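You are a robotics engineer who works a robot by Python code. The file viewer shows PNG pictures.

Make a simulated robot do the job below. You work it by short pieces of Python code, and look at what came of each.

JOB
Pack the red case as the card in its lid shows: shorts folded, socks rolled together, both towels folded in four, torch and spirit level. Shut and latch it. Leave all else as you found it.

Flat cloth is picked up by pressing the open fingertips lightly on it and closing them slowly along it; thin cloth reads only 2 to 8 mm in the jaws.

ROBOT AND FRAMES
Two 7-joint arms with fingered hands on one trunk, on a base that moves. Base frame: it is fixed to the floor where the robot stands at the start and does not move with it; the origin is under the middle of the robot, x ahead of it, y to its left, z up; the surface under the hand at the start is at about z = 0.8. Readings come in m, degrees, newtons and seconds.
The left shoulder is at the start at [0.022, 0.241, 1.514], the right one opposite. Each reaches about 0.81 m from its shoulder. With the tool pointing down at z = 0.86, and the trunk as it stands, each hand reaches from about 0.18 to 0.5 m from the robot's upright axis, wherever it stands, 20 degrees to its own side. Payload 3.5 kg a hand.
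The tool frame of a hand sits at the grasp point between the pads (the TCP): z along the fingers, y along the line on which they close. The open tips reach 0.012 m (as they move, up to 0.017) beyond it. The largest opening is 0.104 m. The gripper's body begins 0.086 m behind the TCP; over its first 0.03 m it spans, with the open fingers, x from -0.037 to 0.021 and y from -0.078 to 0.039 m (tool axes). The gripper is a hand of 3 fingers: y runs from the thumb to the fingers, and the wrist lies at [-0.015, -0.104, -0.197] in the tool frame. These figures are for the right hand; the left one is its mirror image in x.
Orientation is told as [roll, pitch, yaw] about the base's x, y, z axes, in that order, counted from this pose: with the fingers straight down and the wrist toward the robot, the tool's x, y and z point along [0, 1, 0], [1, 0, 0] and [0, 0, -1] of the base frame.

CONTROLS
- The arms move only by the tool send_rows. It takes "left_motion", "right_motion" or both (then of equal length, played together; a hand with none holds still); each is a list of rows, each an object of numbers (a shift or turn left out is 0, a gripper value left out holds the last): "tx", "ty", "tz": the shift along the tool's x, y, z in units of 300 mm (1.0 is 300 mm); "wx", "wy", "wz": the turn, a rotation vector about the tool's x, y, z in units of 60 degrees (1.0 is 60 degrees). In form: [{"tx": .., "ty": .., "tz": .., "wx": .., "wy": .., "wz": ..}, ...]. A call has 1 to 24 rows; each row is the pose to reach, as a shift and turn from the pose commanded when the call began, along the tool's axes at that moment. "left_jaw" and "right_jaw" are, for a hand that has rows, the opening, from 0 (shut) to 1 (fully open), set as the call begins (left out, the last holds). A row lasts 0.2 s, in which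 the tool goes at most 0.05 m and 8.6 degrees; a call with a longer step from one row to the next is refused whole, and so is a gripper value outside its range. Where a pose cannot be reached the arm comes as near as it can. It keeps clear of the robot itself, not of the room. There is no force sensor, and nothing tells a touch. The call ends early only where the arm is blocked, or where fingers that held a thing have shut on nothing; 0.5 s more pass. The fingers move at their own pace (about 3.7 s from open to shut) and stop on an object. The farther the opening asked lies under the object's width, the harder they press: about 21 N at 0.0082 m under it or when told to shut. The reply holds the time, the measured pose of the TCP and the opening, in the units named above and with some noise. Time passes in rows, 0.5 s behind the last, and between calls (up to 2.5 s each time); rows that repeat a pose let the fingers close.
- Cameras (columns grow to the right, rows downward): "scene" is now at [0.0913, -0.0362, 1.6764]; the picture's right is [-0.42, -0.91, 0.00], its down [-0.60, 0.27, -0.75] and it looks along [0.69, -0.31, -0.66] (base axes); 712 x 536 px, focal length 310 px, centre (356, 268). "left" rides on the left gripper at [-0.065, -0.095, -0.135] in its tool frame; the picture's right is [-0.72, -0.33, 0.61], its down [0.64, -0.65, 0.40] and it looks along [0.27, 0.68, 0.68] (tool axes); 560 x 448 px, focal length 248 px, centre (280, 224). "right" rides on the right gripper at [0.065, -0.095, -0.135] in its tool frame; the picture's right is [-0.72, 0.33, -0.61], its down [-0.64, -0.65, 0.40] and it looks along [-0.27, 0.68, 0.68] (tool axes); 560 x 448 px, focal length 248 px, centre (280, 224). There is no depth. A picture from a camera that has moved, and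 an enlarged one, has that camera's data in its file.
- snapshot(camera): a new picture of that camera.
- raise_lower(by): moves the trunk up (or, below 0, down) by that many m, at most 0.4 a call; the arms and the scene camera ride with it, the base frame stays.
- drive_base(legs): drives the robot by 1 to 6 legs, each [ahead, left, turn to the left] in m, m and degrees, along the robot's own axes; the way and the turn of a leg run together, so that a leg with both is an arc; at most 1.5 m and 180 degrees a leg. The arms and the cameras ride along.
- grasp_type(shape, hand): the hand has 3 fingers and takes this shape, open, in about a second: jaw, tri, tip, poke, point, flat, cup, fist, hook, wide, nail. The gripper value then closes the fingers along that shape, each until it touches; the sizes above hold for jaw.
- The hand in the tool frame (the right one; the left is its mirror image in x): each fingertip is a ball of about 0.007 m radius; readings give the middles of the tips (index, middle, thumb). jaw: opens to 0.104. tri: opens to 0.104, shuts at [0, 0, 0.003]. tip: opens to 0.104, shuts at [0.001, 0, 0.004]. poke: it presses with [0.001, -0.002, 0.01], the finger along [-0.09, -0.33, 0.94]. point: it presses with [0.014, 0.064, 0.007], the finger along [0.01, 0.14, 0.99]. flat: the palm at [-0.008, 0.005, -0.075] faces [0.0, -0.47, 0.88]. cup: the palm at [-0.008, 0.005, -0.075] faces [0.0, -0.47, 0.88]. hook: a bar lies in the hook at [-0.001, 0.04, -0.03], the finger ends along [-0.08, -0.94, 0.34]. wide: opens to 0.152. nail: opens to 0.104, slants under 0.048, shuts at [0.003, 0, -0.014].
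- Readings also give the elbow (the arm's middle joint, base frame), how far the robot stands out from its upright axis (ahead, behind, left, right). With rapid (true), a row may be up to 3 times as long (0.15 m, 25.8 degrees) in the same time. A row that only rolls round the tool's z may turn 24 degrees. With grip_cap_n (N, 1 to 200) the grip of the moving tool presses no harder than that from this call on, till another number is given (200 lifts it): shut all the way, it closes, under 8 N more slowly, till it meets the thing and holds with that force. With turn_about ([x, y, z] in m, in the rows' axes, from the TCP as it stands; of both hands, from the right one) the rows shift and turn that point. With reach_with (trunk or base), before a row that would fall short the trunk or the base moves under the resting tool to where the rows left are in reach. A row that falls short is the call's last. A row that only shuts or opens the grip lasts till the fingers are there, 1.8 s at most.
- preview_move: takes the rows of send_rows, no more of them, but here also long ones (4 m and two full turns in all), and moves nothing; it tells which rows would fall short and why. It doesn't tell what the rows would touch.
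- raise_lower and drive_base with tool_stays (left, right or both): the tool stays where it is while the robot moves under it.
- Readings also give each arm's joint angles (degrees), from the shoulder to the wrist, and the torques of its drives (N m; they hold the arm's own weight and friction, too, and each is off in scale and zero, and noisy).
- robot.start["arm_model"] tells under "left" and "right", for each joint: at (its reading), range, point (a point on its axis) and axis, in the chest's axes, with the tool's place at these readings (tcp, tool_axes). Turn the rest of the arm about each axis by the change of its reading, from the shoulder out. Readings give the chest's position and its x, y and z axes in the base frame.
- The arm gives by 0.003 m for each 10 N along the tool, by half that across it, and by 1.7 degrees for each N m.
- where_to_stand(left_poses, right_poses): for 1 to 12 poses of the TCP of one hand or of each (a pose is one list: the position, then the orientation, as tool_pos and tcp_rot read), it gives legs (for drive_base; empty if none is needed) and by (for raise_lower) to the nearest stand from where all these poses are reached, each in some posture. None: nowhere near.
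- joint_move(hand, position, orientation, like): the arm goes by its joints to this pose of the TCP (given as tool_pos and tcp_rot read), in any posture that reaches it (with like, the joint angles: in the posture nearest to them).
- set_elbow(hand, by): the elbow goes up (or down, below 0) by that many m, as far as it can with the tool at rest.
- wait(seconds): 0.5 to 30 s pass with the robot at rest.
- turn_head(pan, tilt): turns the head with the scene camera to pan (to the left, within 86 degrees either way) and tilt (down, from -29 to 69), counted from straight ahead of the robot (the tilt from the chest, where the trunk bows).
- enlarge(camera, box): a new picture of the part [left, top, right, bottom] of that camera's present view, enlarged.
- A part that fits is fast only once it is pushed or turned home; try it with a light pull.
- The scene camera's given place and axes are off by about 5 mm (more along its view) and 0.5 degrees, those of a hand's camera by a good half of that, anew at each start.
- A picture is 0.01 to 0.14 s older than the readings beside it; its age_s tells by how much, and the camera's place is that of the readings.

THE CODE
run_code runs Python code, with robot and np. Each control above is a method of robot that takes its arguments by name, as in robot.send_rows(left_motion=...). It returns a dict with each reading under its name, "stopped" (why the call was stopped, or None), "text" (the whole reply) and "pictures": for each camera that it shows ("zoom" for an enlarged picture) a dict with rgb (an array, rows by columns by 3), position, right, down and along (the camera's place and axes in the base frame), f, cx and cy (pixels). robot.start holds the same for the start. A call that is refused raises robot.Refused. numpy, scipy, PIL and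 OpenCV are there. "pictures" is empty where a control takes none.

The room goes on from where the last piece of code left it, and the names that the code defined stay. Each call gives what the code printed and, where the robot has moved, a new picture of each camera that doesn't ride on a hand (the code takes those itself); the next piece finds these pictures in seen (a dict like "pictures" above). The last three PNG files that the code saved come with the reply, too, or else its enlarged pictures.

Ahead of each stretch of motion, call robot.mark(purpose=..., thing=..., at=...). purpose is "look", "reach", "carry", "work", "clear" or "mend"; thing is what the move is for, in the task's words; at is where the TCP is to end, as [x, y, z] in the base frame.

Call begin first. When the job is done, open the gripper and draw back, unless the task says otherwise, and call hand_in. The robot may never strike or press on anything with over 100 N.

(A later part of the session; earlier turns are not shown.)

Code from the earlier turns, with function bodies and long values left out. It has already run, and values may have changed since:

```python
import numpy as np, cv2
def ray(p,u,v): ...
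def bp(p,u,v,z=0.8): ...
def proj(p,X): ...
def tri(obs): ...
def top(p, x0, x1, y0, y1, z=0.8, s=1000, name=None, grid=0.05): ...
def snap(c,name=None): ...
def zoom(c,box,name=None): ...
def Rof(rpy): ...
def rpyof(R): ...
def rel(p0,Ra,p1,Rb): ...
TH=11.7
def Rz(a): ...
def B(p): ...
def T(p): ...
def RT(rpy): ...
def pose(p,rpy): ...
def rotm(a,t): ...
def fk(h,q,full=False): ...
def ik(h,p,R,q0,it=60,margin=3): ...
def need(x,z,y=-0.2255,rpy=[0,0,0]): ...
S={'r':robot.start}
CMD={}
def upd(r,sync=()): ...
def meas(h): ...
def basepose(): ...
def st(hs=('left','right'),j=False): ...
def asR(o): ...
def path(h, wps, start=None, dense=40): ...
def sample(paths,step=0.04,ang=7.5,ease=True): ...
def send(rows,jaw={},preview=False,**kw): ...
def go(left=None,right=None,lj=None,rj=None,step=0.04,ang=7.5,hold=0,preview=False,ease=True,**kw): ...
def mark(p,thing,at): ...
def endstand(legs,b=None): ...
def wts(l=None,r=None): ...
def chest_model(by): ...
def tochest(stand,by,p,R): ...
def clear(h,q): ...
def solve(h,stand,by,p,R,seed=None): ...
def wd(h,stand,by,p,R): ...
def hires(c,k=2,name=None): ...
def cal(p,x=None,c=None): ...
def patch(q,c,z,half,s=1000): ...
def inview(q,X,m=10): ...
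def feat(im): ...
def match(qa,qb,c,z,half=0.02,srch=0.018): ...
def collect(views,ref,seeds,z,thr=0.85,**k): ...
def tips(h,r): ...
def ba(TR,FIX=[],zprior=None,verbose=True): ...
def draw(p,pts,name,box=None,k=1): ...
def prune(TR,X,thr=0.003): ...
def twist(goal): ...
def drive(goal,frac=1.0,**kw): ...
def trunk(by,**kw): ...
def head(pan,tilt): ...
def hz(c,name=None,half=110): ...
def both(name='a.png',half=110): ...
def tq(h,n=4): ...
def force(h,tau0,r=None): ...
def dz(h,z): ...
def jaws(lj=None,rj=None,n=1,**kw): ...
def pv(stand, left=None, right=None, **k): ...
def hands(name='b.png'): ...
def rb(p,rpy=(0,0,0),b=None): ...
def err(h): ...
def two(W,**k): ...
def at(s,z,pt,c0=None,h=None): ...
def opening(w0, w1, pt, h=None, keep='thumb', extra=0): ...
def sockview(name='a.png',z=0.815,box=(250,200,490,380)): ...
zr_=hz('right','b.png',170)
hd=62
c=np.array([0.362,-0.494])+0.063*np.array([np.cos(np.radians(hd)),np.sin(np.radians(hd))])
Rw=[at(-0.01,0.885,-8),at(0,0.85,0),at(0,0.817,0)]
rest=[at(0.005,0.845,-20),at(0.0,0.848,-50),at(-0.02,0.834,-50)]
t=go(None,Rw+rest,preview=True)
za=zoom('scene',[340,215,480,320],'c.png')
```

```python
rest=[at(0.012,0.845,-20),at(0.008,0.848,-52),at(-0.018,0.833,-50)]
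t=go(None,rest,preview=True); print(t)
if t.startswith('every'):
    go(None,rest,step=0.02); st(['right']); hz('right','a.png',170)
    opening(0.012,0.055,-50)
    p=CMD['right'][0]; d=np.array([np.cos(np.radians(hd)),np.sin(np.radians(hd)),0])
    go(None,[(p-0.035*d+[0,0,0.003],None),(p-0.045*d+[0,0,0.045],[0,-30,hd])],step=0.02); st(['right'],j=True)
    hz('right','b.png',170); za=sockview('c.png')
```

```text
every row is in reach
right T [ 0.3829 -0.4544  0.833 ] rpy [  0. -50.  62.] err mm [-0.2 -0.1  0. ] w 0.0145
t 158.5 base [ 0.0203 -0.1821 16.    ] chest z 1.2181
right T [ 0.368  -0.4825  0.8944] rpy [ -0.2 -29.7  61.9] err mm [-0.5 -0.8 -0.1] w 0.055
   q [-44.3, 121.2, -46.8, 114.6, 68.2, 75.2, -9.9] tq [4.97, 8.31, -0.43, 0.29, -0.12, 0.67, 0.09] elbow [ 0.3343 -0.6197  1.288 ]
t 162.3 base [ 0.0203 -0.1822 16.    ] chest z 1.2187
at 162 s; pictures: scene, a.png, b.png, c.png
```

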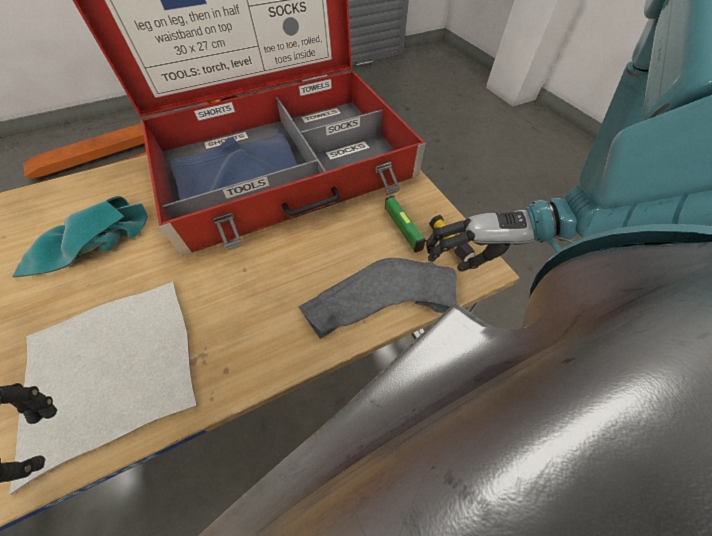

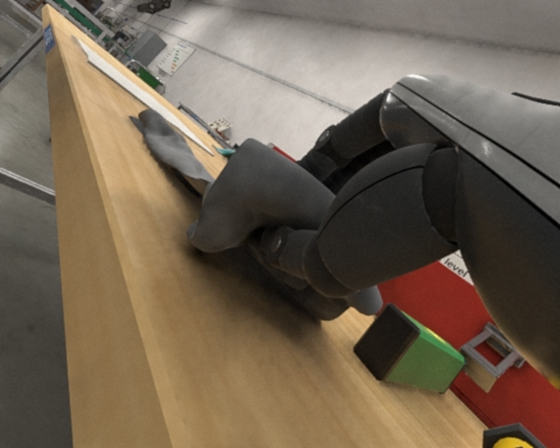

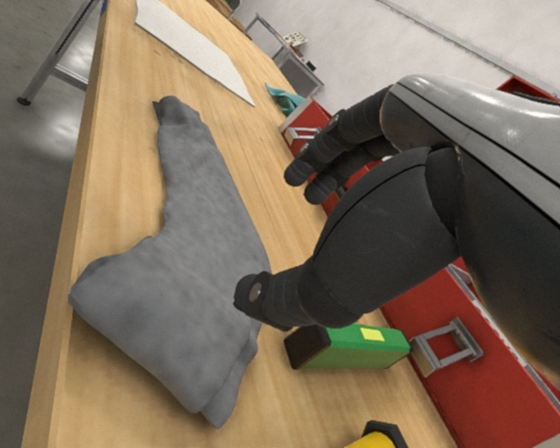

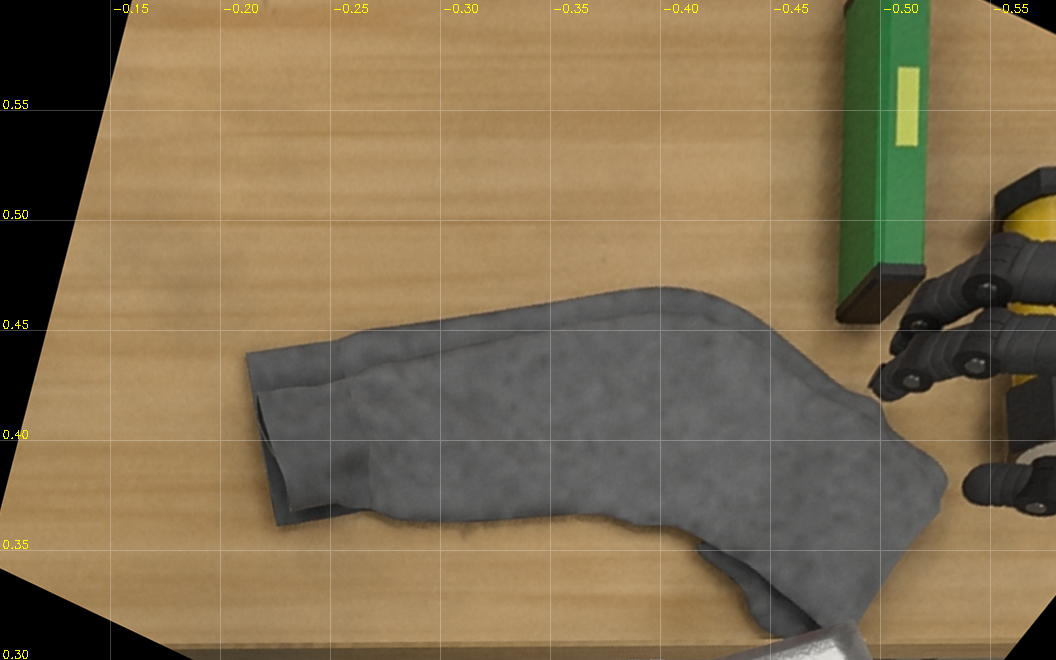

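```python
za=zoom('scene',[385,250,475,318],'a.png'); zb=zoom('right',[90,200,290,360],'b.png'); hands('c.png')
```

```text
at 162 s; pictures: a.png, b.png, c.png
```

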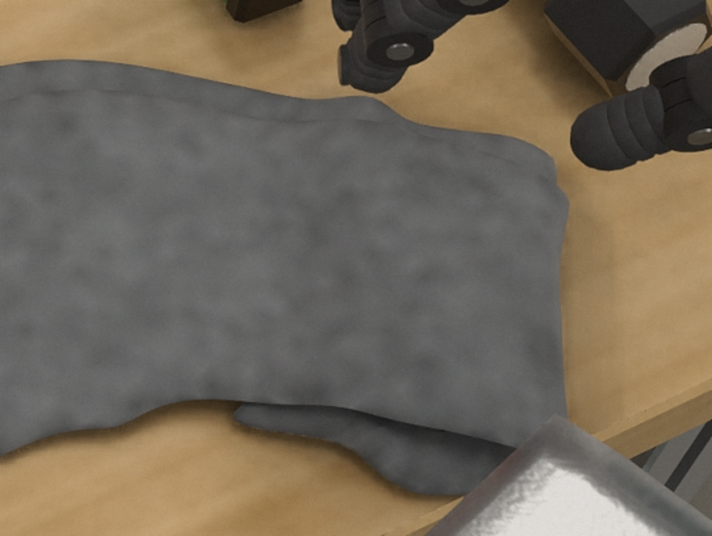

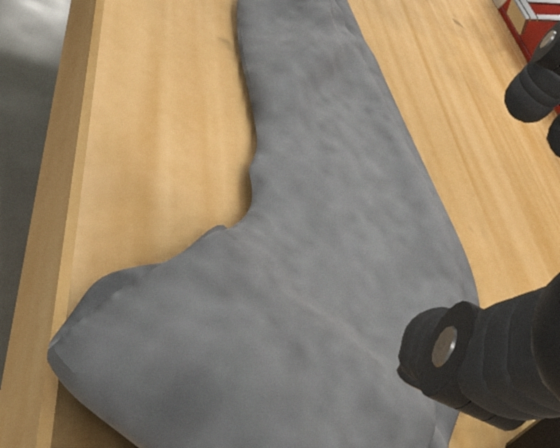

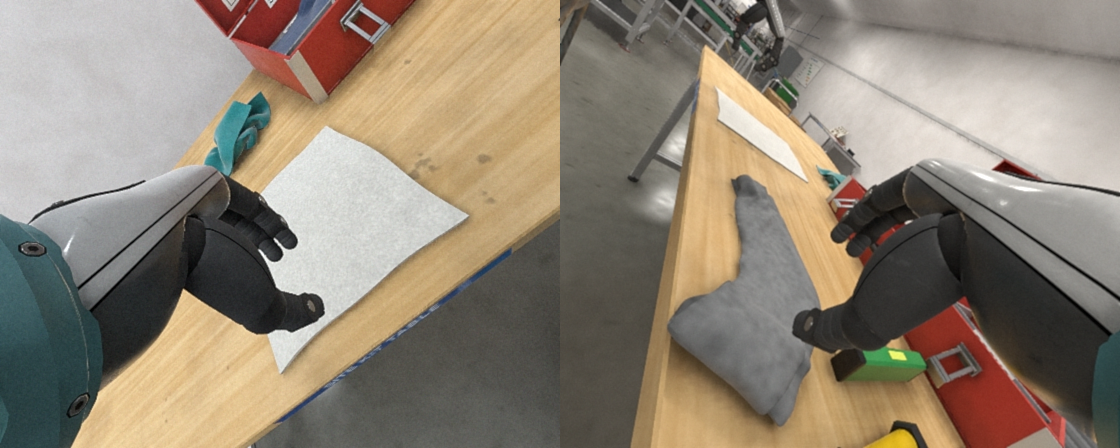

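```python
hd=58; c=np.array([0.347,-0.51])+0.049*np.array([np.cos(np.radians(hd)),np.sin(np.radians(hd))])
Rw=[at(0,0.87,-5),at(0,0.818,0)]
lay=[([0.38,-0.44,0.95],[0,-10,52]),([0.385,-0.385,1.06],[0,-15,42]),([0.39,-0.37,1.03],[0,-12,40]),([0.53,-0.28,0.87],[0,20,55]),([0.548,-0.235,0.835],[0,40,68])]
t=go(None,Rw+lay,preview=True); print(t)
mark('mend','socks',[*c,0.815])
go(None,Rw,rj=0.038); st(['right'],j=True)
go(None,dz('right',0.8135)); print(err('right')); hz('right','a.png',170)
jaws(None,0.0,n=2,grip_cap_n=12); st(['right']); print(S['r']['right_fingertips']); hz('right','b.png',170)
print(go(None,lay,preview=True))
```

```text
right hand would fall short: row 10, 11, 12, 13, 14, 15 (row 10: joint 4 at its end (1 is at the shoulder); short by 0.038 m and 3.0 degrees; another posture of the arm reaches the last pose; with reach_with the robot looks for a place from which the rows are in reach)
right T [ 0.3726 -0.4688  0.8189] rpy [ 0.2  0.1 58. ] err mm [-0.4 -0.3  0.9] w 0.0376
   q [-48.0, 126.5, -29.4, 124.1, 97.9, 36.4, -23.2] tq [7.34, 7.01, -0.13, 0.96, 0.11, 0.1, -0.07] elbow [ 0.3592 -0.5932  1.293 ]
t 164.1 base [ 0.0203 -0.1821 16.    ] chest z 1.2187
[-0.7  0.3  3.7]
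right T [ 0.3725 -0.4685  0.8169] rpy [ 0.1  0.4 58. ] err mm [-0.4 -0.   3.4] w 0.0036
t 167.3 base [ 0.0203 -0.1822 16.    ] chest z 1.2192
[[0.0091, -0.0009, 0.0027], [-0.0114, 0.0016, 0.0047], [0.0001, -0.0214, 0.0027]]
right hand would fall short: row 5, 6, 7, 8, 9, 10, 11 (row 5: joint 4 at its end (1 is at the shoulder); short by 0.016 m and 1.0 degrees; another posture of the arm reaches the last pose; with reach_with the robot looks for a place from which the rows are in reach)
at 167 s; pictures: scene, a.png, b.png
```

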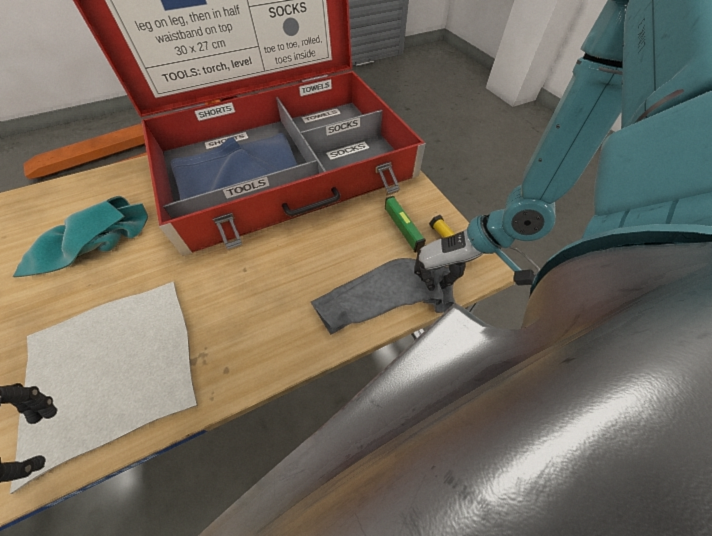

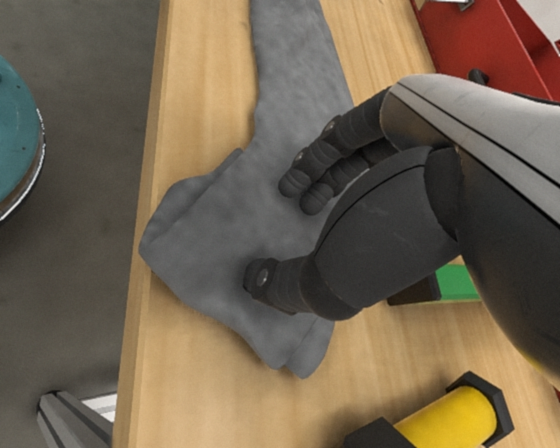

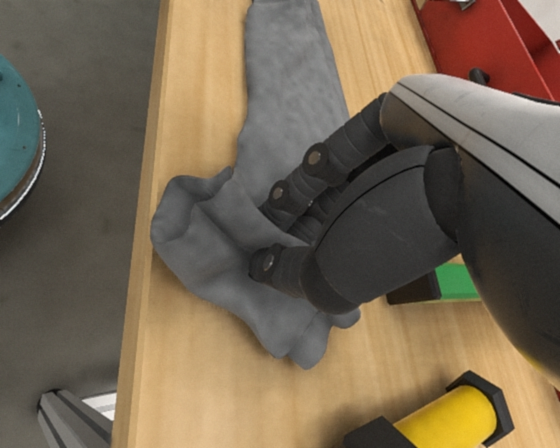

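```python
mark('carry','socks',[0.548,-0.235,0.835])
go(None,[([0.385,-0.445,0.875],[0,-8,55]),([0.395,-0.385,0.93],[0,-15,45])],step=0.025); st(['right'],j=True)
trunk(0.125); st(['right'],j=True)
lay=[([0.40,-0.37,1.025],[0,-12,42]),([0.53,-0.28,0.87],[0,20,55]),([0.548,-0.235,0.835],[0,35,68])]
print(go(None,lay,preview=True))
hz('right','b.png',170); za=zoom('scene',[300,170,540,350],'a.png')
```

```text
right T [ 0.3944 -0.3938  0.9225] rpy [ -0.  -14.2  46.6] err mm [-0.6 -8.8 -7.5] w 0.0
   q [-27.4, 131.2, -38.1, 144.0, 111.6, 47.2, -28.8] tq [6.23, 7.84, 1.07, 1.45, -0.21, 0.45, 0.08] elbow [ 0.3284 -0.5888  1.356 ]
t 169.6 base [ 0.0203 -0.1821 16.    ] chest z 1.2176
left T [0.3463 0.1301 1.0539] rpy [ 0.   0.  -4.1] err mm [0. 0. 0.] w 0.0397
right T [ 0.3948 -0.3935  1.0465] rpy [ -0.  -14.2  46.6] err mm [0. 0. 0.] w 0.0
t 171.6 base [ 0.0204 -0.1821 16.    ] chest z 1.3427
[]
right T [ 0.3948 -0.3935  1.0465] rpy [ -0.  -14.2  46.6] err mm [0. 0. 0.] w 0.0
   q [-19.6, 119.7, -36.3, 140.6, 120.0, 30.3, -38.3] tq [6.44, 10.95, 2.91, 2.06, -0.15, 0.47, 0.09] elbow [ 0.2635 -0.6408  1.458 ]
t 171.6 base [ 0.0204 -0.1821 16.    ] chest z 1.3427
right hand would fall short: row 5, 6, 7, 8, 9, 10 (row 5: joint 1, 2, 5 at its end (1 is at the shoulder); short by 0.023 m and 3.0 degrees; another posture of the arm reaches the last pose; with reach_with the robot looks for a place from which the rows are in reach)
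at 172 s; pictures: scene, b.png, a.png
```

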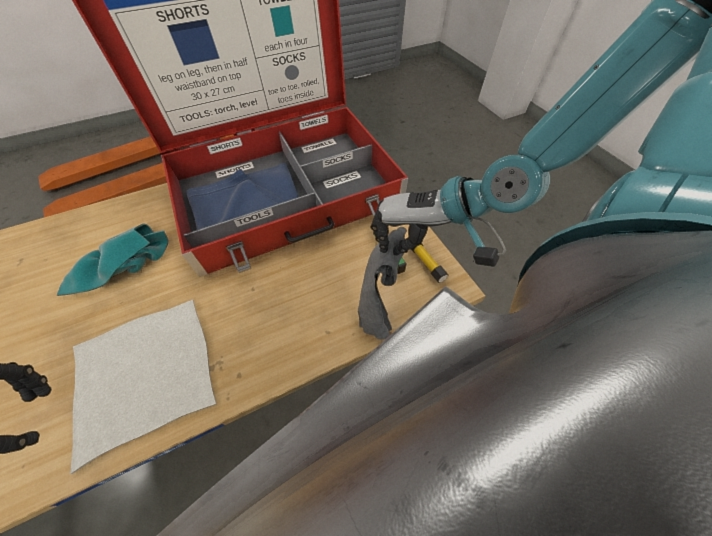

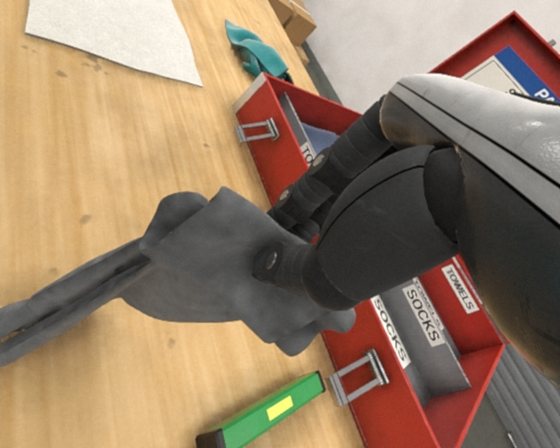

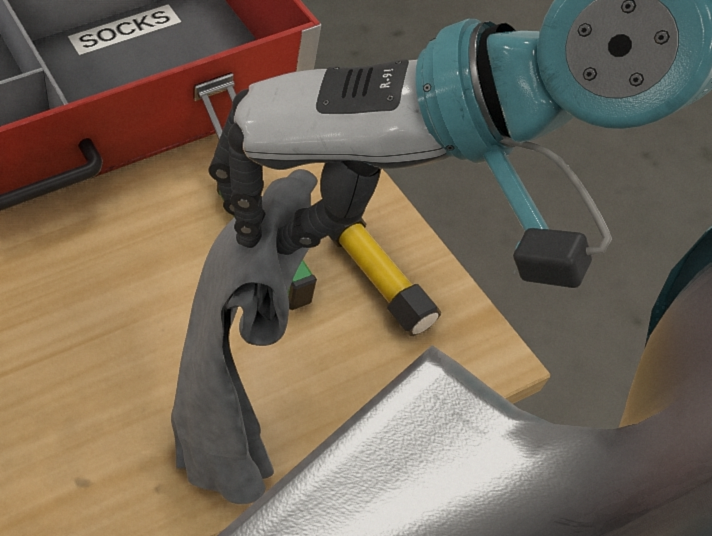

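```python
za['cam']='scene'; print(bp(cal(za),240,500,0.812),bp(cal(za),270,470,0.812),bp(cal(za),178,465,0.812))
r=robot.set_elbow(hand='right',by=-0.3); upd(r); st(['right'],j=True)
lay=[([0.385,-0.385,1.03],[0,-12,30]),([0.51,-0.335,0.885],[0,5,35]),([0.545,-0.285,0.835],[0,20,55])]
print(go(None,lay,preview=True))
```

```text
[ 0.3243 -0.3649  0.812 ] [ 0.3357 -0.3969  0.812 ] [ 0.3696 -0.3351  0.812 ]
right T [ 0.3946 -0.3939  1.047 ] rpy [ -0.  -14.2  46.6] err mm [-0.2 -0.4  0.5] w 0.0
   q [30.3, 105.2, -72.6, 140.5, 162.9, 13.4, -90.4] tq [2.83, 11.33, 5.19, 2.77, -0.06, -0.06, 0.09] elbow [ 0.1853 -0.693   1.393 ]
t 176.0 base [ 0.0203 -0.1822 16.    ] chest z 1.3429
right hand would fall short: row 2, 3, 7, 8, 9, 10, 11, 12 (row 2: joint 4, 5 at its end (1 is at the shoulder); short by 0.005 m and 4.0 degrees; another posture of the arm reaches the last pose; with reach_with the robot looks for a place from which the rows are in reach)
at 176 s; pictures: scene
```

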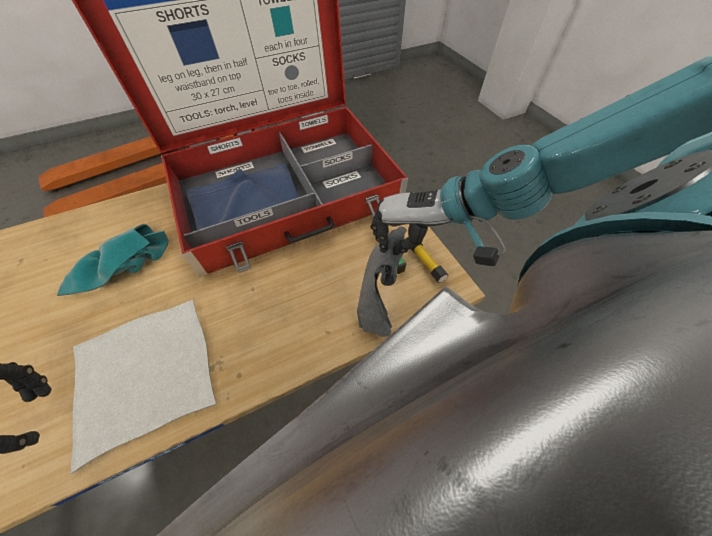

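```python
def chestT():
    r=S['r']; return T(r['chest position']),Rz(-TH)@np.array(r['chest axes']).T
def fkT(h,q,full=False):
    c_,Rc=chestT(); p,R,pts,axs=fk(h,q,True); return (c_+Rc@p,Rc@R,c_+pts@Rc.T) if full else (c_+Rc@p,Rc@R)
def ikT(h,p,o,seed):
    c_,Rc=chestT(); return ik(h,Rc.T@(np.asarray(p)-c_),Rc.T@asR(o),seed,it=100)
def jpath(h,q1,n=8):
    q0=np.array(S['r'][h+'_joint angles'])
    for s in np.linspace(0,1,n):
        p,R,pts=fkT(h,q0+(q1-q0)*s,True); print(round(s,2),p,np.round(rpyof(R)),'elbow',pts[3])
tp,to=[0.48,-0.40,1.09],[0,-15,32]
for seed in ([30,60,-30,130,0,-50,40],[30,80,-60,130,-20,-30,90],[20,40,0,130,10,-80,0]):
    q,e=ikT('right',tp,to,seed); print(np.round(q),e); jpath('right',q,6)
```

```text
[ 10. 104. -38. 136.  13. -24.  81.] 0.00011086761320442007
0.0 [ 0.3946 -0.3945  1.0468] [  0. -14.  47.] elbow [ 0.1854 -0.6925  1.3926]
0.2 [ 0.391  -0.3639  1.0692] [  6. -19.  50.] elbow [ 0.1916 -0.6906  1.3951]
0.4 [ 0.3798 -0.356   1.0716] [ 11. -16.  52.] elbow [ 0.1977 -0.6886  1.3972]
0.6 [ 0.3864 -0.3691  1.0634] [10. -9. 50.] elbow [ 0.2037 -0.6866  1.399 ]
0.8 [ 0.4222 -0.3894  1.0635] [ 5. -7. 42.] elbow [ 0.2097 -0.6845  1.4004]
1.0 [ 0.48   -0.3999  1.0901] [ -0. -15.  32.] elbow [ 0.2154 -0.6824  1.4014]
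[ 30. 100. -54. 136.  24. -26.  67.] 0.00011803276725477065
0.0 [ 0.3946 -0.3945  1.0468] [  0. -14.  47.] elbow [ 0.1854 -0.6925  1.3926]
0.2 [ 0.3922 -0.3605  1.0709] [  7. -20.  50.] elbow [ 0.1892 -0.6922  1.3894]
0.4 [ 0.3823 -0.3494  1.0757] [ 11. -18.  52.] elbow [ 0.1929 -0.6918  1.3862]
0.6 [ 0.3885 -0.3597  1.0687] [ 10. -12.  51.] elbow [ 0.1964 -0.6913  1.383 ]
0.8 [ 0.4225 -0.3809  1.0672] [ 5. -9. 44.] elbow [ 0.1999 -0.6908  1.38  ]
1.0 [ 0.4799 -0.4     1.09  ] [ -0. -15.  32.] elbow [ 0.2032 -0.6903  1.3769]
[-10.  35.  25. 136.  52. -75.  -3.] 5.826175095610211e-05
0.0 [ 0.3946 -0.3945  1.0468] [  0. -14.  47.] elbow [ 0.1854 -0.6925  1.3926]
0.2 [ 0.3682 -0.2673  1.1009] [  6. -30.  70.] elbow [ 0.2239 -0.6854  1.3317]
0.4 [ 0.3426 -0.2158  1.1356] [  1. -36.  88.] elbow [ 0.2381 -0.6692  1.2653]
0.6 [ 0.3691 -0.2154  1.1419] [ -6. -32.  91.] elbow [ 0.2276 -0.6463  1.2006]
0.8 [ 0.4372 -0.2707  1.1287] [ -6. -25.  70.] elbow [ 0.1944 -0.6179  1.144 ]
1.0 [ 0.4799 -0.3999  1.0901] [ -0. -15.  32.] elbow [ 0.1424 -0.584   1.1015]
at 176 s; pictures: none, as the robot has not moved
```

```python
q,e=ikT('right',tp,to,[20,70,-25,136,35,-48,40]); print(np.round(q),e); jpath('right',q,5)
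def jmove(h,p,o,like=None):
    ps=pose(p,rpyof(asR(o))); k={} if like is None else {'like':[float(a) for a in like]}
    r=robot.joint_move(hand=h,position=ps[:3],orientation=ps[3:],**k); upd(r,(h,)); st([h],j=True)
if e<1e-3:
    jmove('right',tp,to,q)
    drive((-0.06,-0.18,14))
    lay=[([0.40,-0.395,1.04],[0,-12,30]),([0.51,-0.345,0.885],[0,0,35]),([0.54,-0.295,0.835],[0,12,52])]
    print(go(None,lay,preview=True))
    hz('right','b.png',170); za=zoom('scene',[260,170,500,350],'a.png')
```

```text
[ 10. 104. -38. 136.  13. -24.  81.] 0.0001170923624272004
0.0 [ 0.3946 -0.3945  1.0468] [  0. -14.  47.] elbow [ 0.1854 -0.6925  1.3926]
0.25 [ 0.3878 -0.3596  1.0715] [  8. -18.  50.] elbow [ 0.1931 -0.6901  1.3957]
0.5 [ 0.3797 -0.3607  1.0677] [ 11. -12.  52.] elbow [ 0.2008 -0.6876  1.3982]
0.75 [ 0.4105 -0.3846  1.0616] [ 6. -7. 45.] elbow [ 0.2082 -0.685   1.4001]
1.0 [ 0.48   -0.3999  1.0901] [ -0. -15.  32.] elbow [ 0.2154 -0.6824  1.4014]
Traceback (most recent call last):
  File "code76", line 6, in <module>
    jmove('right',tp,to,q)
    ~~~~~^^^^^^^^^^^^^^^^^
  File "code76", line 4, in jmove
    r=robot.joint_move(hand=h,position=ps[:3],orientation=ps[3:],**k); upd(r,(h,)); st([h],j=True)
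Refused: it found no way there; nothing moved
at 179 s; pictures: scene
```

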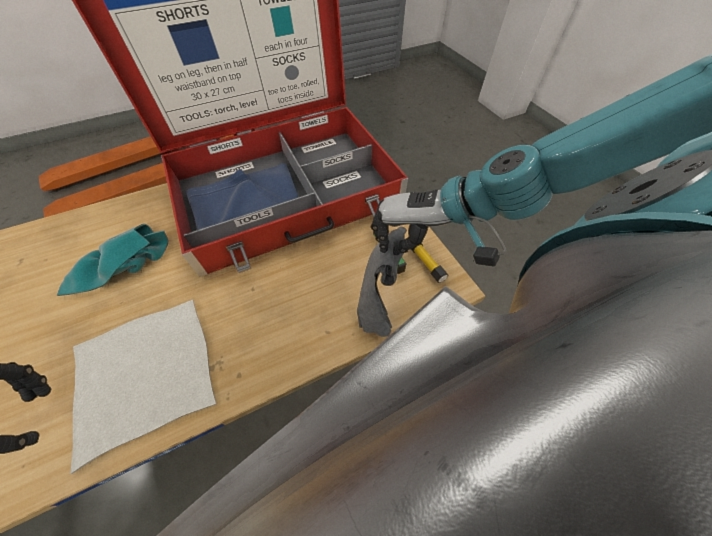

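```python
def swivel(h,p,o,q0,n=60,step=5):
    c_,Rc=chestT(); pc,Rr=Rc.T@(np.asarray(p)-c_),Rc.T@asR(o); q,e=ik(h,pc,Rr,q0,it=100); out=[q]
    for sg in (1,-1):
        qq=q.copy(); prev=None
        for i in range(n):
            P,R,pts,axs=fk(h,qq,True); J=np.vstack([np.cross(axs,P-pts).T,0.3*axs.T]); nv=np.linalg.svd(J)[2][-1]
            nv=nv*sg if prev is None else nv*np.sign(nv@prev); prev=nv
            q2_,e=ik(h,pc,Rr,qq+nv*step,it=20)
            if e>1e-3 or np.linalg.norm(q2_-qq)<step*0.3: break
            qq=q2_; out.append(qq) if sg>0 else out.insert(0,qq)
    return out
tp,to=[0.52,-0.40,1.09],[0,-20,30]
sols=swivel('right',tp,to,[20,40,0,130,10,-80,0])
for q in sols[::4]: print(np.round(q),fkT('right',q,True)[2][3])
```

```text
[  37.  -20.   60.  130.   16. -112.  -66.] [ 0.2686 -0.2762  1.1097]
[  29.  -14.   52.  130.   24. -108.  -55.] [ 0.2459 -0.3104  1.0821]
[  20.   -7.   44.  130.   31. -103.  -44.] [ 0.2214 -0.3554  1.0604]
[ 12.   2.  37. 130.  38. -96. -33.] [ 0.1981 -0.4087  1.0495]
[  5.  12.  31. 130.  43. -87. -23.] [ 0.1782 -0.4673  1.0522]
[ -1.  24.  26. 130.  47. -77. -14.] [ 0.1638 -0.5267  1.0699]
[ -7.  36.  22. 130.  50. -67.  -4.] [ 0.1563 -0.582   1.1017]
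[-13.  48.  19. 130.  50. -56.   6.] [ 0.1566 -0.6285  1.1452]
[-19.  59.  17. 130.  48. -46.  17.] [ 0.1637 -0.6624  1.1951]
[-27.  70.  17. 130.  44. -38.  29.] [ 0.1756 -0.6823  1.244 ]
[-37.  77.  22. 130.  38. -32.  40.] [ 0.1877 -0.6904  1.2827]
[-50.  82.  32. 130.  33. -29.  49.] [ 0.1961 -0.6921  1.3061]
[-63.  84.  44. 130.  29. -28.  54.] [ 0.2008 -0.6921  1.3184]
[-63.  84.  44. 130.  29. -28.  54.] [ 0.2006 -0.6921  1.3183]
[-63.  84.  44. 130.  29. -28.  54.] [ 0.2006 -0.6921  1.3183]
[-63.  84.  44. 130.  29. -28.  54.] [ 0.2006 -0.6921  1.3183]
[-63.  84.  44. 130.  29. -28.  54.] [ 0.2006 -0.6921  1.3183]
[-63.  84.  44. 130.  29. -28.  54.] [ 0.2006 -0.6921  1.3183]
[-63.  84.  44. 130.  29. -28.  54.] [ 0.2006 -0.6921  1.3183]
[-63.  84.  44. 130.  29. -28.  54.] [ 0.2006 -0.6921  1.3183]
[-63.  84.  44. 130.  29. -28.  54.] [ 0.2006 -0.6921  1.3183]
[-63.  84.  44. 130.  29. -28.  54.] [ 0.2006 -0.6921  1.3183]
at 179 s; pictures: none, as the robot has not moved
```

```python
done=False
for like in ([-13,48,19,130,50,-56,6],[-27,70,17,130,44,-38,29],[-1,24,26,130,47,-77,-14]):
    jpath('right',np.array(like,float),6)
    try:
        jmove('right',tp,to,like); done=True; break
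    except robot.Refused as ex: print('refused',ex)
if done:
    hz('right','b.png',170); za=zoom('scene',[260,140,500,320],'a.png')
```

```text
0.0 [ 0.3946 -0.3945  1.0468] [  0. -14.  47.] elbow [ 0.1854 -0.6925  1.3926]
0.2 [ 0.3873 -0.2907  1.0888] [  5. -27.  64.] elbow [ 0.2192 -0.6873  1.3442]
0.4 [ 0.3772 -0.2414  1.1154] [  4. -33.  77.] elbow [ 0.2332 -0.6772  1.2902]
0.6 [ 0.4036 -0.2376  1.1216] [ -0. -31.  78.] elbow [ 0.2268 -0.6639  1.236 ]
0.8 [ 0.4661 -0.2843  1.1148] [ -2. -26.  62.] elbow [ 0.201  -0.6482  1.1867]
1.0 [ 0.5229 -0.4009  1.0961] [ -1. -21.  30.] elbow [ 0.1581 -0.6299  1.147 ]
refused it found no way there; nothing moved
0.0 [ 0.3946 -0.3945  1.0468] [  0. -14.  47.] elbow [ 0.1854 -0.6925  1.3926]
0.2 [ 0.3928 -0.3207  1.0751] [  6. -23.  58.] elbow [ 0.2127 -0.6885  1.3655]
0.4 [ 0.3855 -0.2833  1.0879] [  9. -26.  65.] elbow [ 0.2257 -0.6848  1.3327]
0.6 [ 0.4028 -0.281   1.086 ] [  8. -23.  64.] elbow [ 0.2235 -0.6825  1.2989]
0.8 [ 0.4523 -0.3152  1.0808] [  5. -19.  53.] elbow [ 0.2065 -0.6819  1.2684]
1.0 [ 0.5167 -0.3978  1.0872] [  0. -19.  30.] elbow [ 0.1763 -0.6827  1.2456]
refused it found no way there; nothing moved
0.0 [ 0.3946 -0.3945  1.0468] [  0. -14.  47.] elbow [ 0.1854 -0.6925  1.3926]
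0.2 [ 0.3804 -0.2595  1.1076] [  2. -32.  73.] elbow [ 0.228  -0.6833  1.322 ]
0.4 [ 0.3685 -0.2025  1.1509] [ -9. -39.  95.] elbow [ 0.2463 -0.6595  1.2475]
0.6 [ 0.4113 -0.2012  1.1675] [-19. -36.  97.] elbow [ 0.2402 -0.6243  1.1764]
0.8 [ 0.4893 -0.2652  1.1565] [-16. -31.  73.] elbow [ 0.2117 -0.5799  1.1155]
1.0 [ 0.5219 -0.4004  1.0935] [ -1. -20.  31.] elbow [ 0.1653 -0.5277  1.0706]
refused it found no way there; nothing moved
at 179 s; pictures: scene
```

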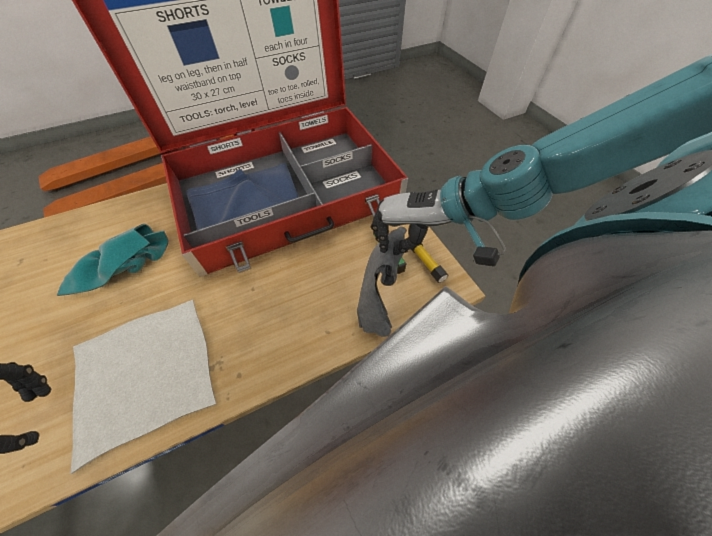

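```python
lay=[([0.41,-0.395,1.04],[0,-12,30]),([0.51,-0.345,0.885],[0,0,35]),([0.54,-0.295,0.835],[0,12,52])]
for nm,W in dict(a=[([0.43,-0.40,1.09],[0,-25,46])],b=[([0.45,-0.40,1.09],[0,-14,40])],c=[([0.46,-0.42,1.09],[0,-45,46])],d=[([0.46,-0.42,1.09],[0,-45,46]),([0.52,-0.40,1.09],[0,-25,20])],e=[([0.46,-0.42,1.09],[0,-45,46]),([0.55,-0.38,1.06],[0,-30,15]),([0.55,-0.38,1.06],[0,0,15])]).items():
    print(nm,go(None,W,preview=True)[:150]); print('    +lay',go(None,W+lay[1:],preview=True)[:150])
```

```text
a every row is in reach
    +lay right hand would fall short: row 7, 8, 9, 10, 11 (row 7: joint 1 at its end (1 is at the shoulder); short by 0.039 m and 5.0 degrees; another posture 
b every row is in reach
    +lay right hand would fall short: row 7, 8, 9, 10, 11, 12 (row 7: joint 1 at its end (1 is at the shoulder); short by 0.008 m and 1.0 degrees; another post
c every row is in reach
    +lay right hand would fall short: row 12, 13, 14, 15 (row 12: joint 3, 5 at its end (1 is at the shoulder); short by 0.028 m and 6.0 degrees; another postu
d every row is in reach
    +lay right hand would fall short: row 14, 15, 16, 17, 18 (row 14: joint 1, 2 at its end (1 is at the shoulder); short by 0.041 m and 5.0 degrees; another p
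e right hand would fall short: row 12, 13, 14 (row 12: joint 2, 5 at its end (1 is at the shoulder); short by 0.002 m and 4.0 degrees; another posture o
    +lay right hand would fall short: row 13, 14, 15, 18, 19, 20, 21, 22 (row 13: joint 2, 5 at its end (1 is at the shoulder); short by 0.002 m and 9.0 degree
at 179 s; pictures: scene
```

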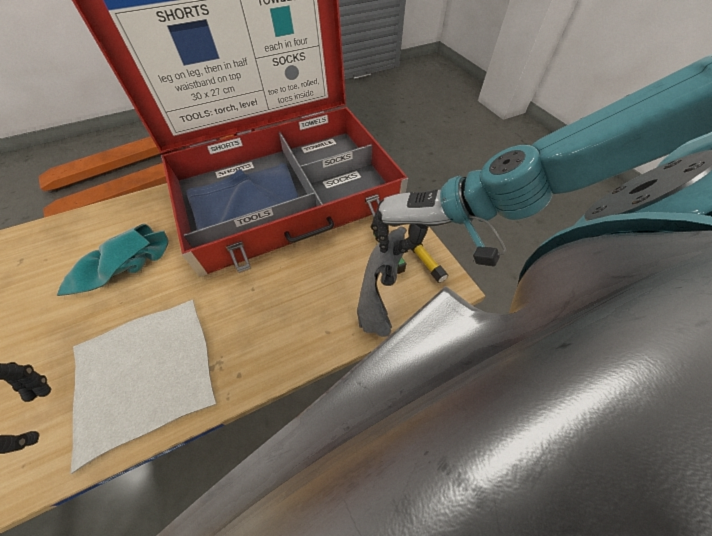

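```python
go(None,[([0.43,-0.40,1.10],[0,-25,46])]); st(['right'],j=True)
done=False
for like in ([-13,48,19,130,50,-56,6],[-27,70,17,130,44,-38,29],[-1,24,26,130,47,-77,-14],None):
    try:
        jmove('right',tp,to,like); done=True; break
    except robot.Refused as ex: print('refused',ex)
hz('right','b.png',170); za=zoom('scene',[260,140,500,320],'a.png')
```

```text
right T [ 0.4298 -0.4013  1.0999] rpy [  0.1 -24.9  46. ] err mm [-0.2 -1.3 -0.1] w 0.0
   q [62.7, 109.5, -94.2, 137.6, 146.1, 2.2, -73.4] tq [1.92, 6.73, 6.25, 1.81, 0.05, 0.06, 0.01] elbow [ 0.1386 -0.7017  1.377 ]
t 179.4 base [ 0.0203 -0.1821 16.    ] chest z 1.343
right T [ 0.5203 -0.3997  1.09  ] rpy [  0.1 -20.3  29.9] err mm [0. 0. 0.] w 0.0
   q [-13.7, 48.1, 18.6, 129.7, 50.1, -55.4, 6.6] tq [4.61, 10.94, 6.28, 3.81, 0.13, 0.65, 0.03] elbow [ 0.1563 -0.6308  1.148 ]
t 183.1 base [ 0.0203 -0.1822 16.    ] chest z 1.3429
at 183 s; pictures: scene, b.png, a.png
```

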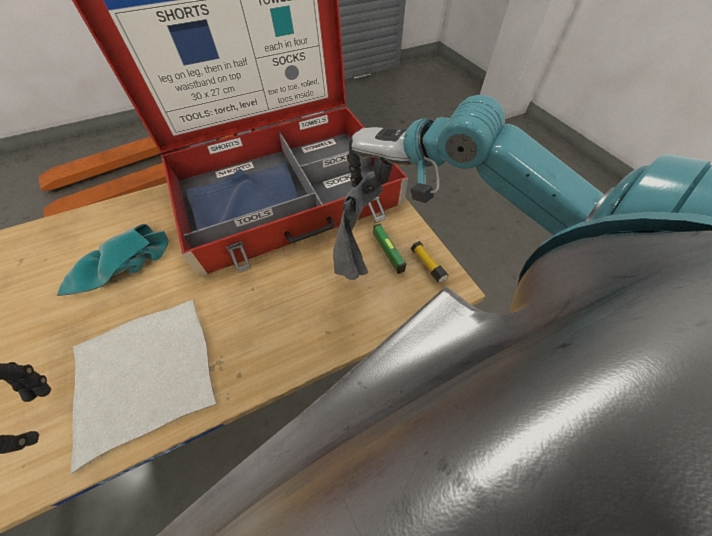

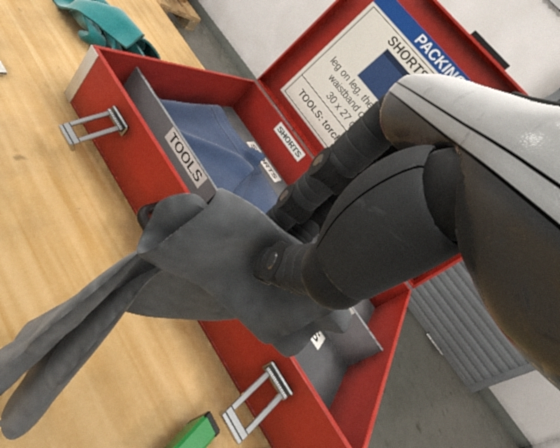

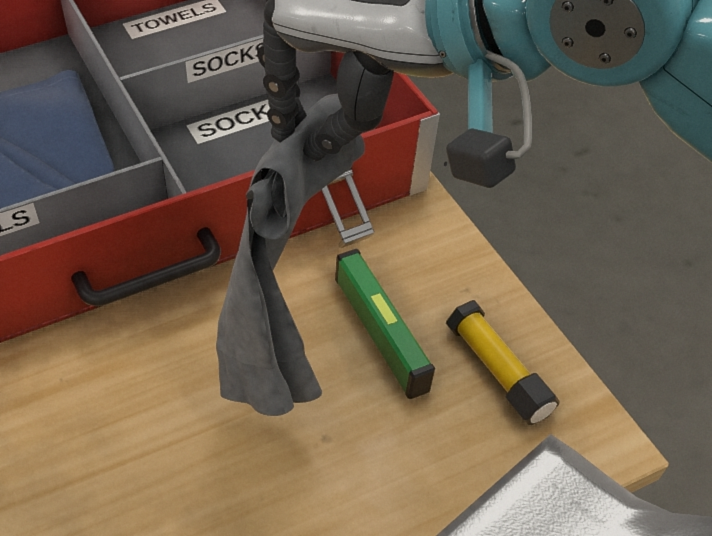

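```python
za['cam']='scene'; zr_=hz('right',None,170)
for z in (0.84,0.855,0.87): print([bp(cal(za),u,v,z) for u,v in((220,398),(292,408),(322,394))])
print(tri([(cal(za),310,402),(cal(zr_),10,435)]))
def layW(y0=50):
    return [([0.42,-0.40,1.075],[0,-15,y0]),([0.42,-0.40,1.04],[0,-12,y0]),([0.46,-0.38,1.0],[0,-8,y0]),([0.53,-0.335,0.89],[0,0,y0+3]),([0.55,-0.29,0.835],[0,10,y0+8])]
for s in [basepose(),(-0.06,-0.18,14),(-0.04,-0.25,25),(-0.02,-0.3,30),(-0.06,-0.25,20)]:
    b=basepose(); print(s,pv(s,None,[rb(Rz(-b[2])@(CMD['right'][0]-[b[0],b[1],0]),Rz(-b[2])@CMD['right'][1],s)]+layW())[:160])
```

```text
[array([ 0.509 , -0.3323,  0.84  ]), array([ 0.4749, -0.3814,  0.84  ]), array([ 0.4766, -0.4095,  0.84  ])]
[array([ 0.4996, -0.3293,  0.855 ]), array([ 0.4664, -0.3772,  0.855 ]), array([ 0.4681, -0.4047,  0.855 ])]
[array([ 0.4903, -0.3264,  0.87  ]), array([ 0.4579, -0.3731,  0.87  ]), array([ 0.4595, -0.3999,  0.87  ])]
(array([ 0.4801, -0.4002,  0.8294]), [array([-0.3, -0.1]), array([-0.3,  0.4])])
[ 0.0203 -0.1822 16.    ] every row is in reach
(-0.06, -0.18, 14) every row is in reach
(-0.04, -0.25, 25) every row is in reach
(-0.02, -0.3, 30) every row is in reach
(-0.06, -0.25, 20) every row is in reach
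at 184 s; pictures: scene, 646_zoom.png
```

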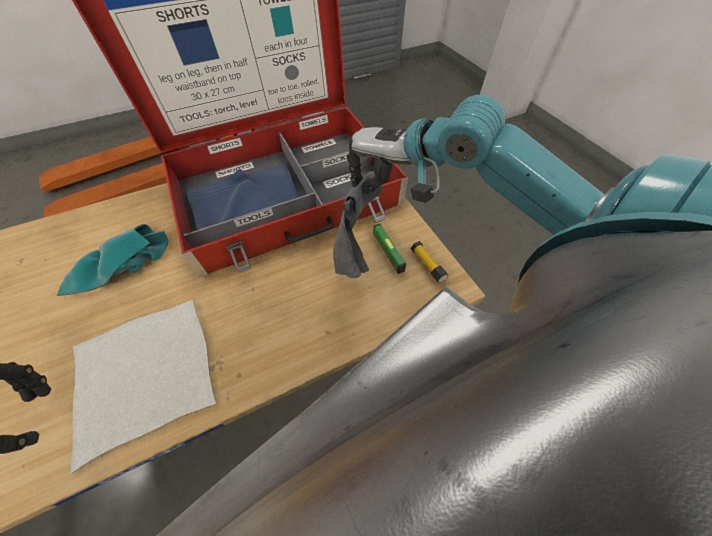

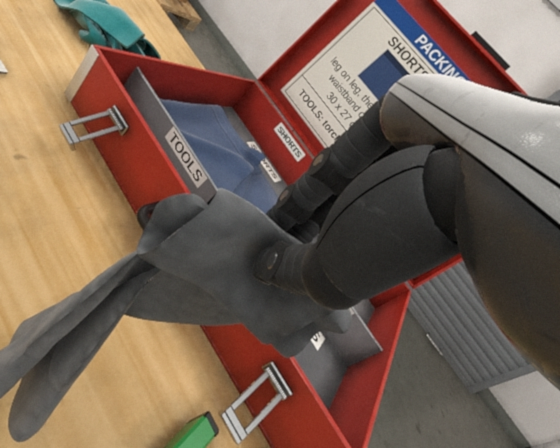

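```python
za=zoom('scene',[290,175,430,285],'a.png'); zb=zoom('right',[0,200,310,448],'b.png'); Lh=hires('left',2,'c.png')
```

```text
at 184 s; pictures: a.png, b.png, c.png
```

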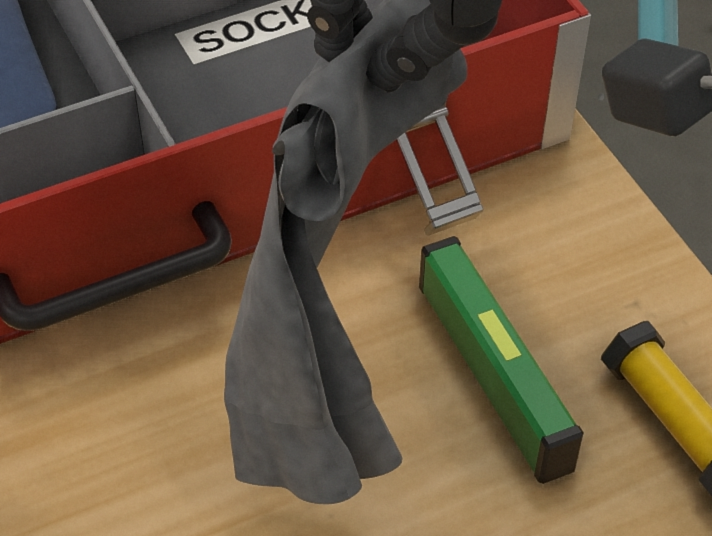

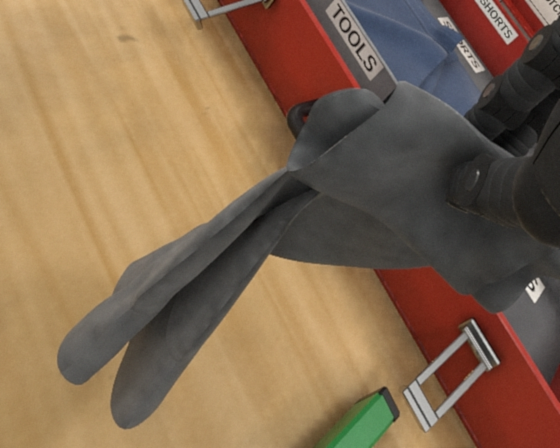

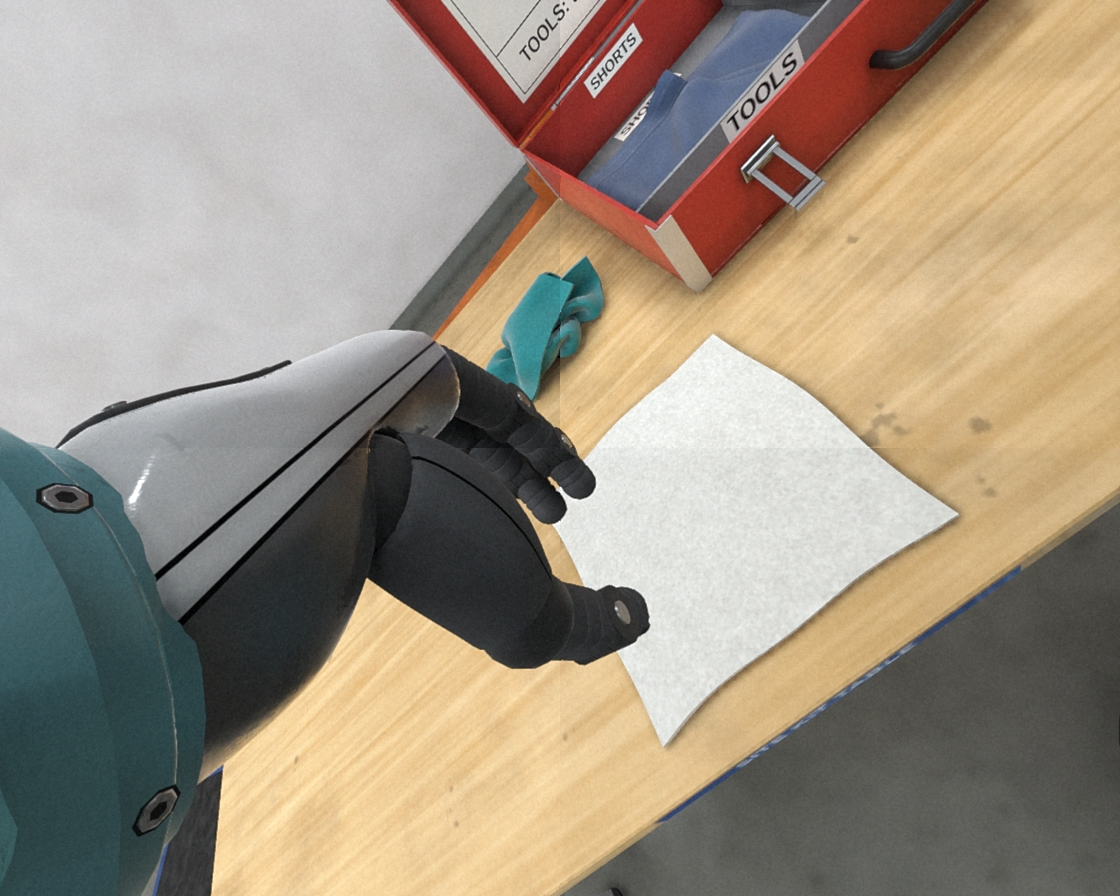

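```python
drive((-0.06,-0.17,10))
W=[([0.36,-0.415,1.09],[0,-5,-45]),([0.36,-0.412,1.066],[0,-5,-45])]
W2=[([0.39,-0.375,1.038],[0,-5,-38]),([0.425,-0.35,1.005],[0,-5,-20])]
W3=[([0.46,-0.33,0.965],[0,0,5]),([0.52,-0.295,0.895],[0,0,35]),([0.55,-0.24,0.835],[0,10,60])]
t=go(None,W+W2+W3,preview=True); print(t)
if t.startswith('every'):
    go(None,W,step=0.03,ang=6); st(['right'],j=True); za=zoom('scene',[240,180,480,360],'a.png'); hz('right','b.png',170)
```

```text
left T [0.2983 0.1083 1.0547] rpy [  0.1   0.  -10. ] err mm [0. 0. 0.] w 0.0397
right T [ 0.4167 -0.4368  1.0902] rpy [  0.1 -19.8  24.1] err mm [0. 0. 0.] w 0.0
t 185.5 base [-0.0628 -0.1641 10.    ] chest z 1.3429
right hand would fall short: row 24 (row 24: the arm is stretched; short by 0.011 m and 3.0 degrees; the last pose is in reach with the trunk moved by -0.1 m; with reach_with the robot looks for a place from which the rows are in reach)
at 186 s; pictures: scene
```

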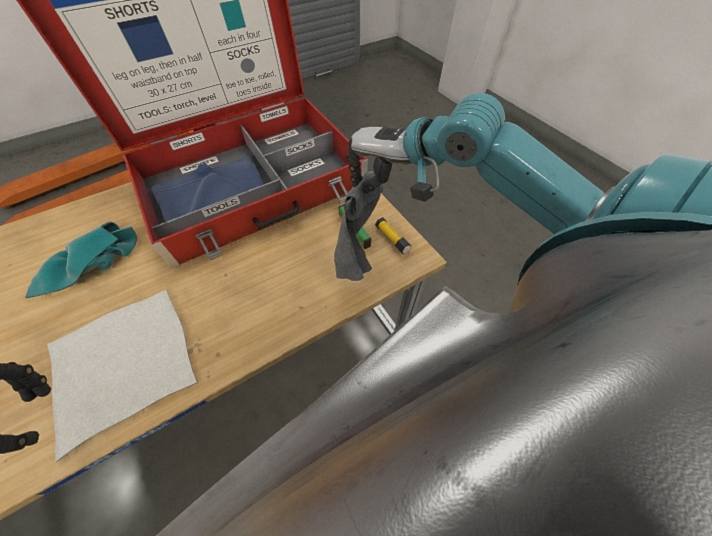

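```python
go(None,W,step=0.03,ang=6); st(['right'],j=True); za=zoom('scene',[240,180,480,360],'a.png'); za['cam']='scene'; zr_=hz('right','b.png',170)
```

```text
right T [ 0.359  -0.4117  1.0663] rpy [ -0.2  -5.1 -45.2] err mm [-1.   0.3  0.3] w 0.0
   q [9.5, -0.6, -3.8, 136.7, -39.0, -113.2, 33.3] tq [8.0, -0.62, -0.37, 5.09, -0.13, 0.41, 0.02] elbow [ 0.0806 -0.3802  1.046 ]
t 191.3 base [-0.0631 -0.164  10.    ] chest z 1.343
at 192 s; pictures: scene, a.png, b.png
```

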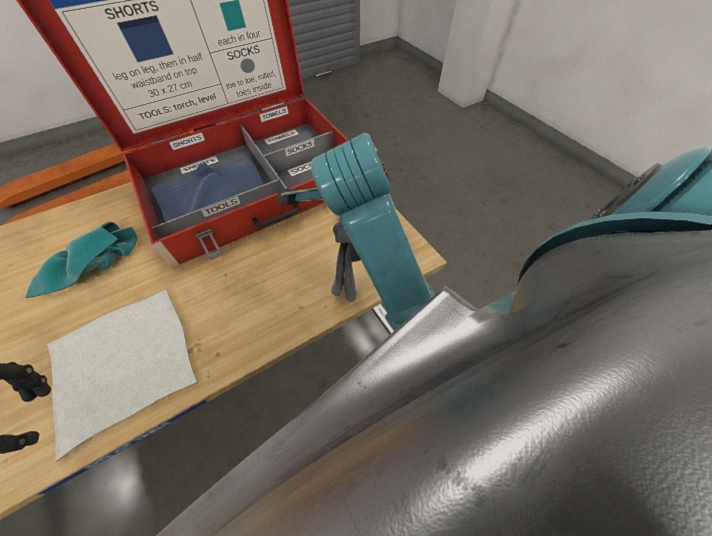

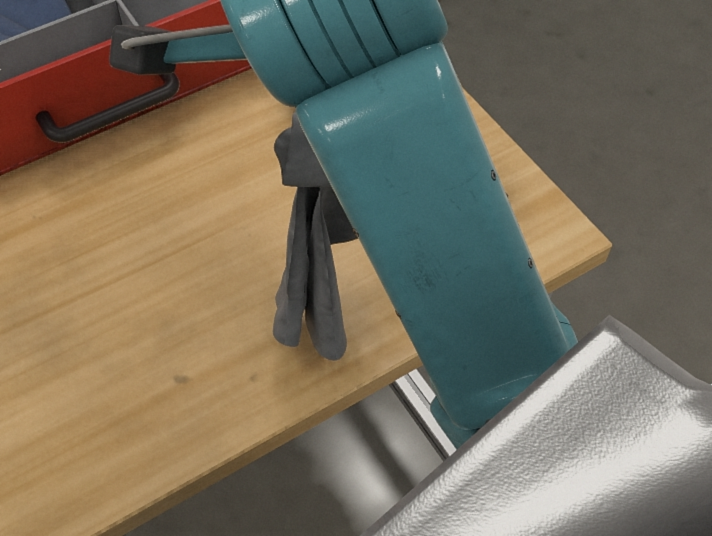

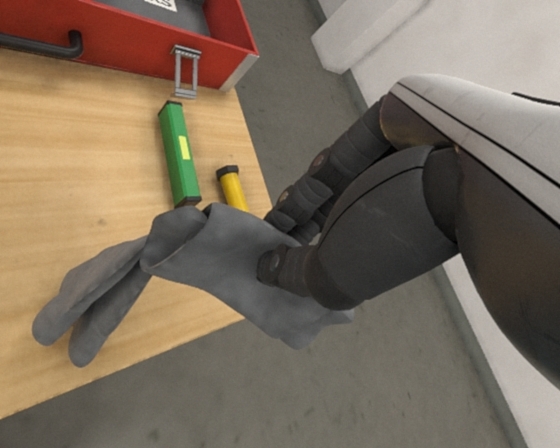

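```python
X,e=tri([(cal(za),334,358),(cal(zr_),82,366)]); print(X,e); X2,e=tri([(cal(za),290,345),(cal(zr_),42,344)]); print(X2,e)
zt=1.066-(min(X[2],X2[2])-0.804)
W2=[([0.362,-0.408,zt],[0,-5,-45]),([0.39,-0.368,zt-0.03],[0,-5,-40]),([0.425,-0.338,zt-0.068],[0,-5,-20]),([0.455,-0.32,zt-0.10],[0,0,5])]
go(None,W2,step=0.02,ang=6); st(['right'],j=True); za=zoom('scene',[220,170,460,350],'a.png'); za['cam']='scene'; zr_=hz('right','b.png',170)
```

```text
[ 0.3267 -0.3689  0.8393] [array([-0.7,  0.3]), array([ 0.9, -0.2])]
[ 0.3513 -0.3438  0.8456] [array([-0.9,  0.3]), array([ 1.2, -0.2])]
right T [ 0.454  -0.3203  0.9313] rpy [ 0.1 -0.1  5.1] err mm [-1.  -0.3  0.6] w 0.0
   q [13.4, 21.0, -17.4, 104.8, 7.8, -74.6, 27.0] tq [9.84, 3.43, 3.68, 6.73, -0.1, 0.42, 0.04] elbow [ 0.1138 -0.4811  1.068 ]
t 195.5 base [-0.0631 -0.164  10.    ] chest z 1.343
at 196 s; pictures: scene, a.png, b.png
```

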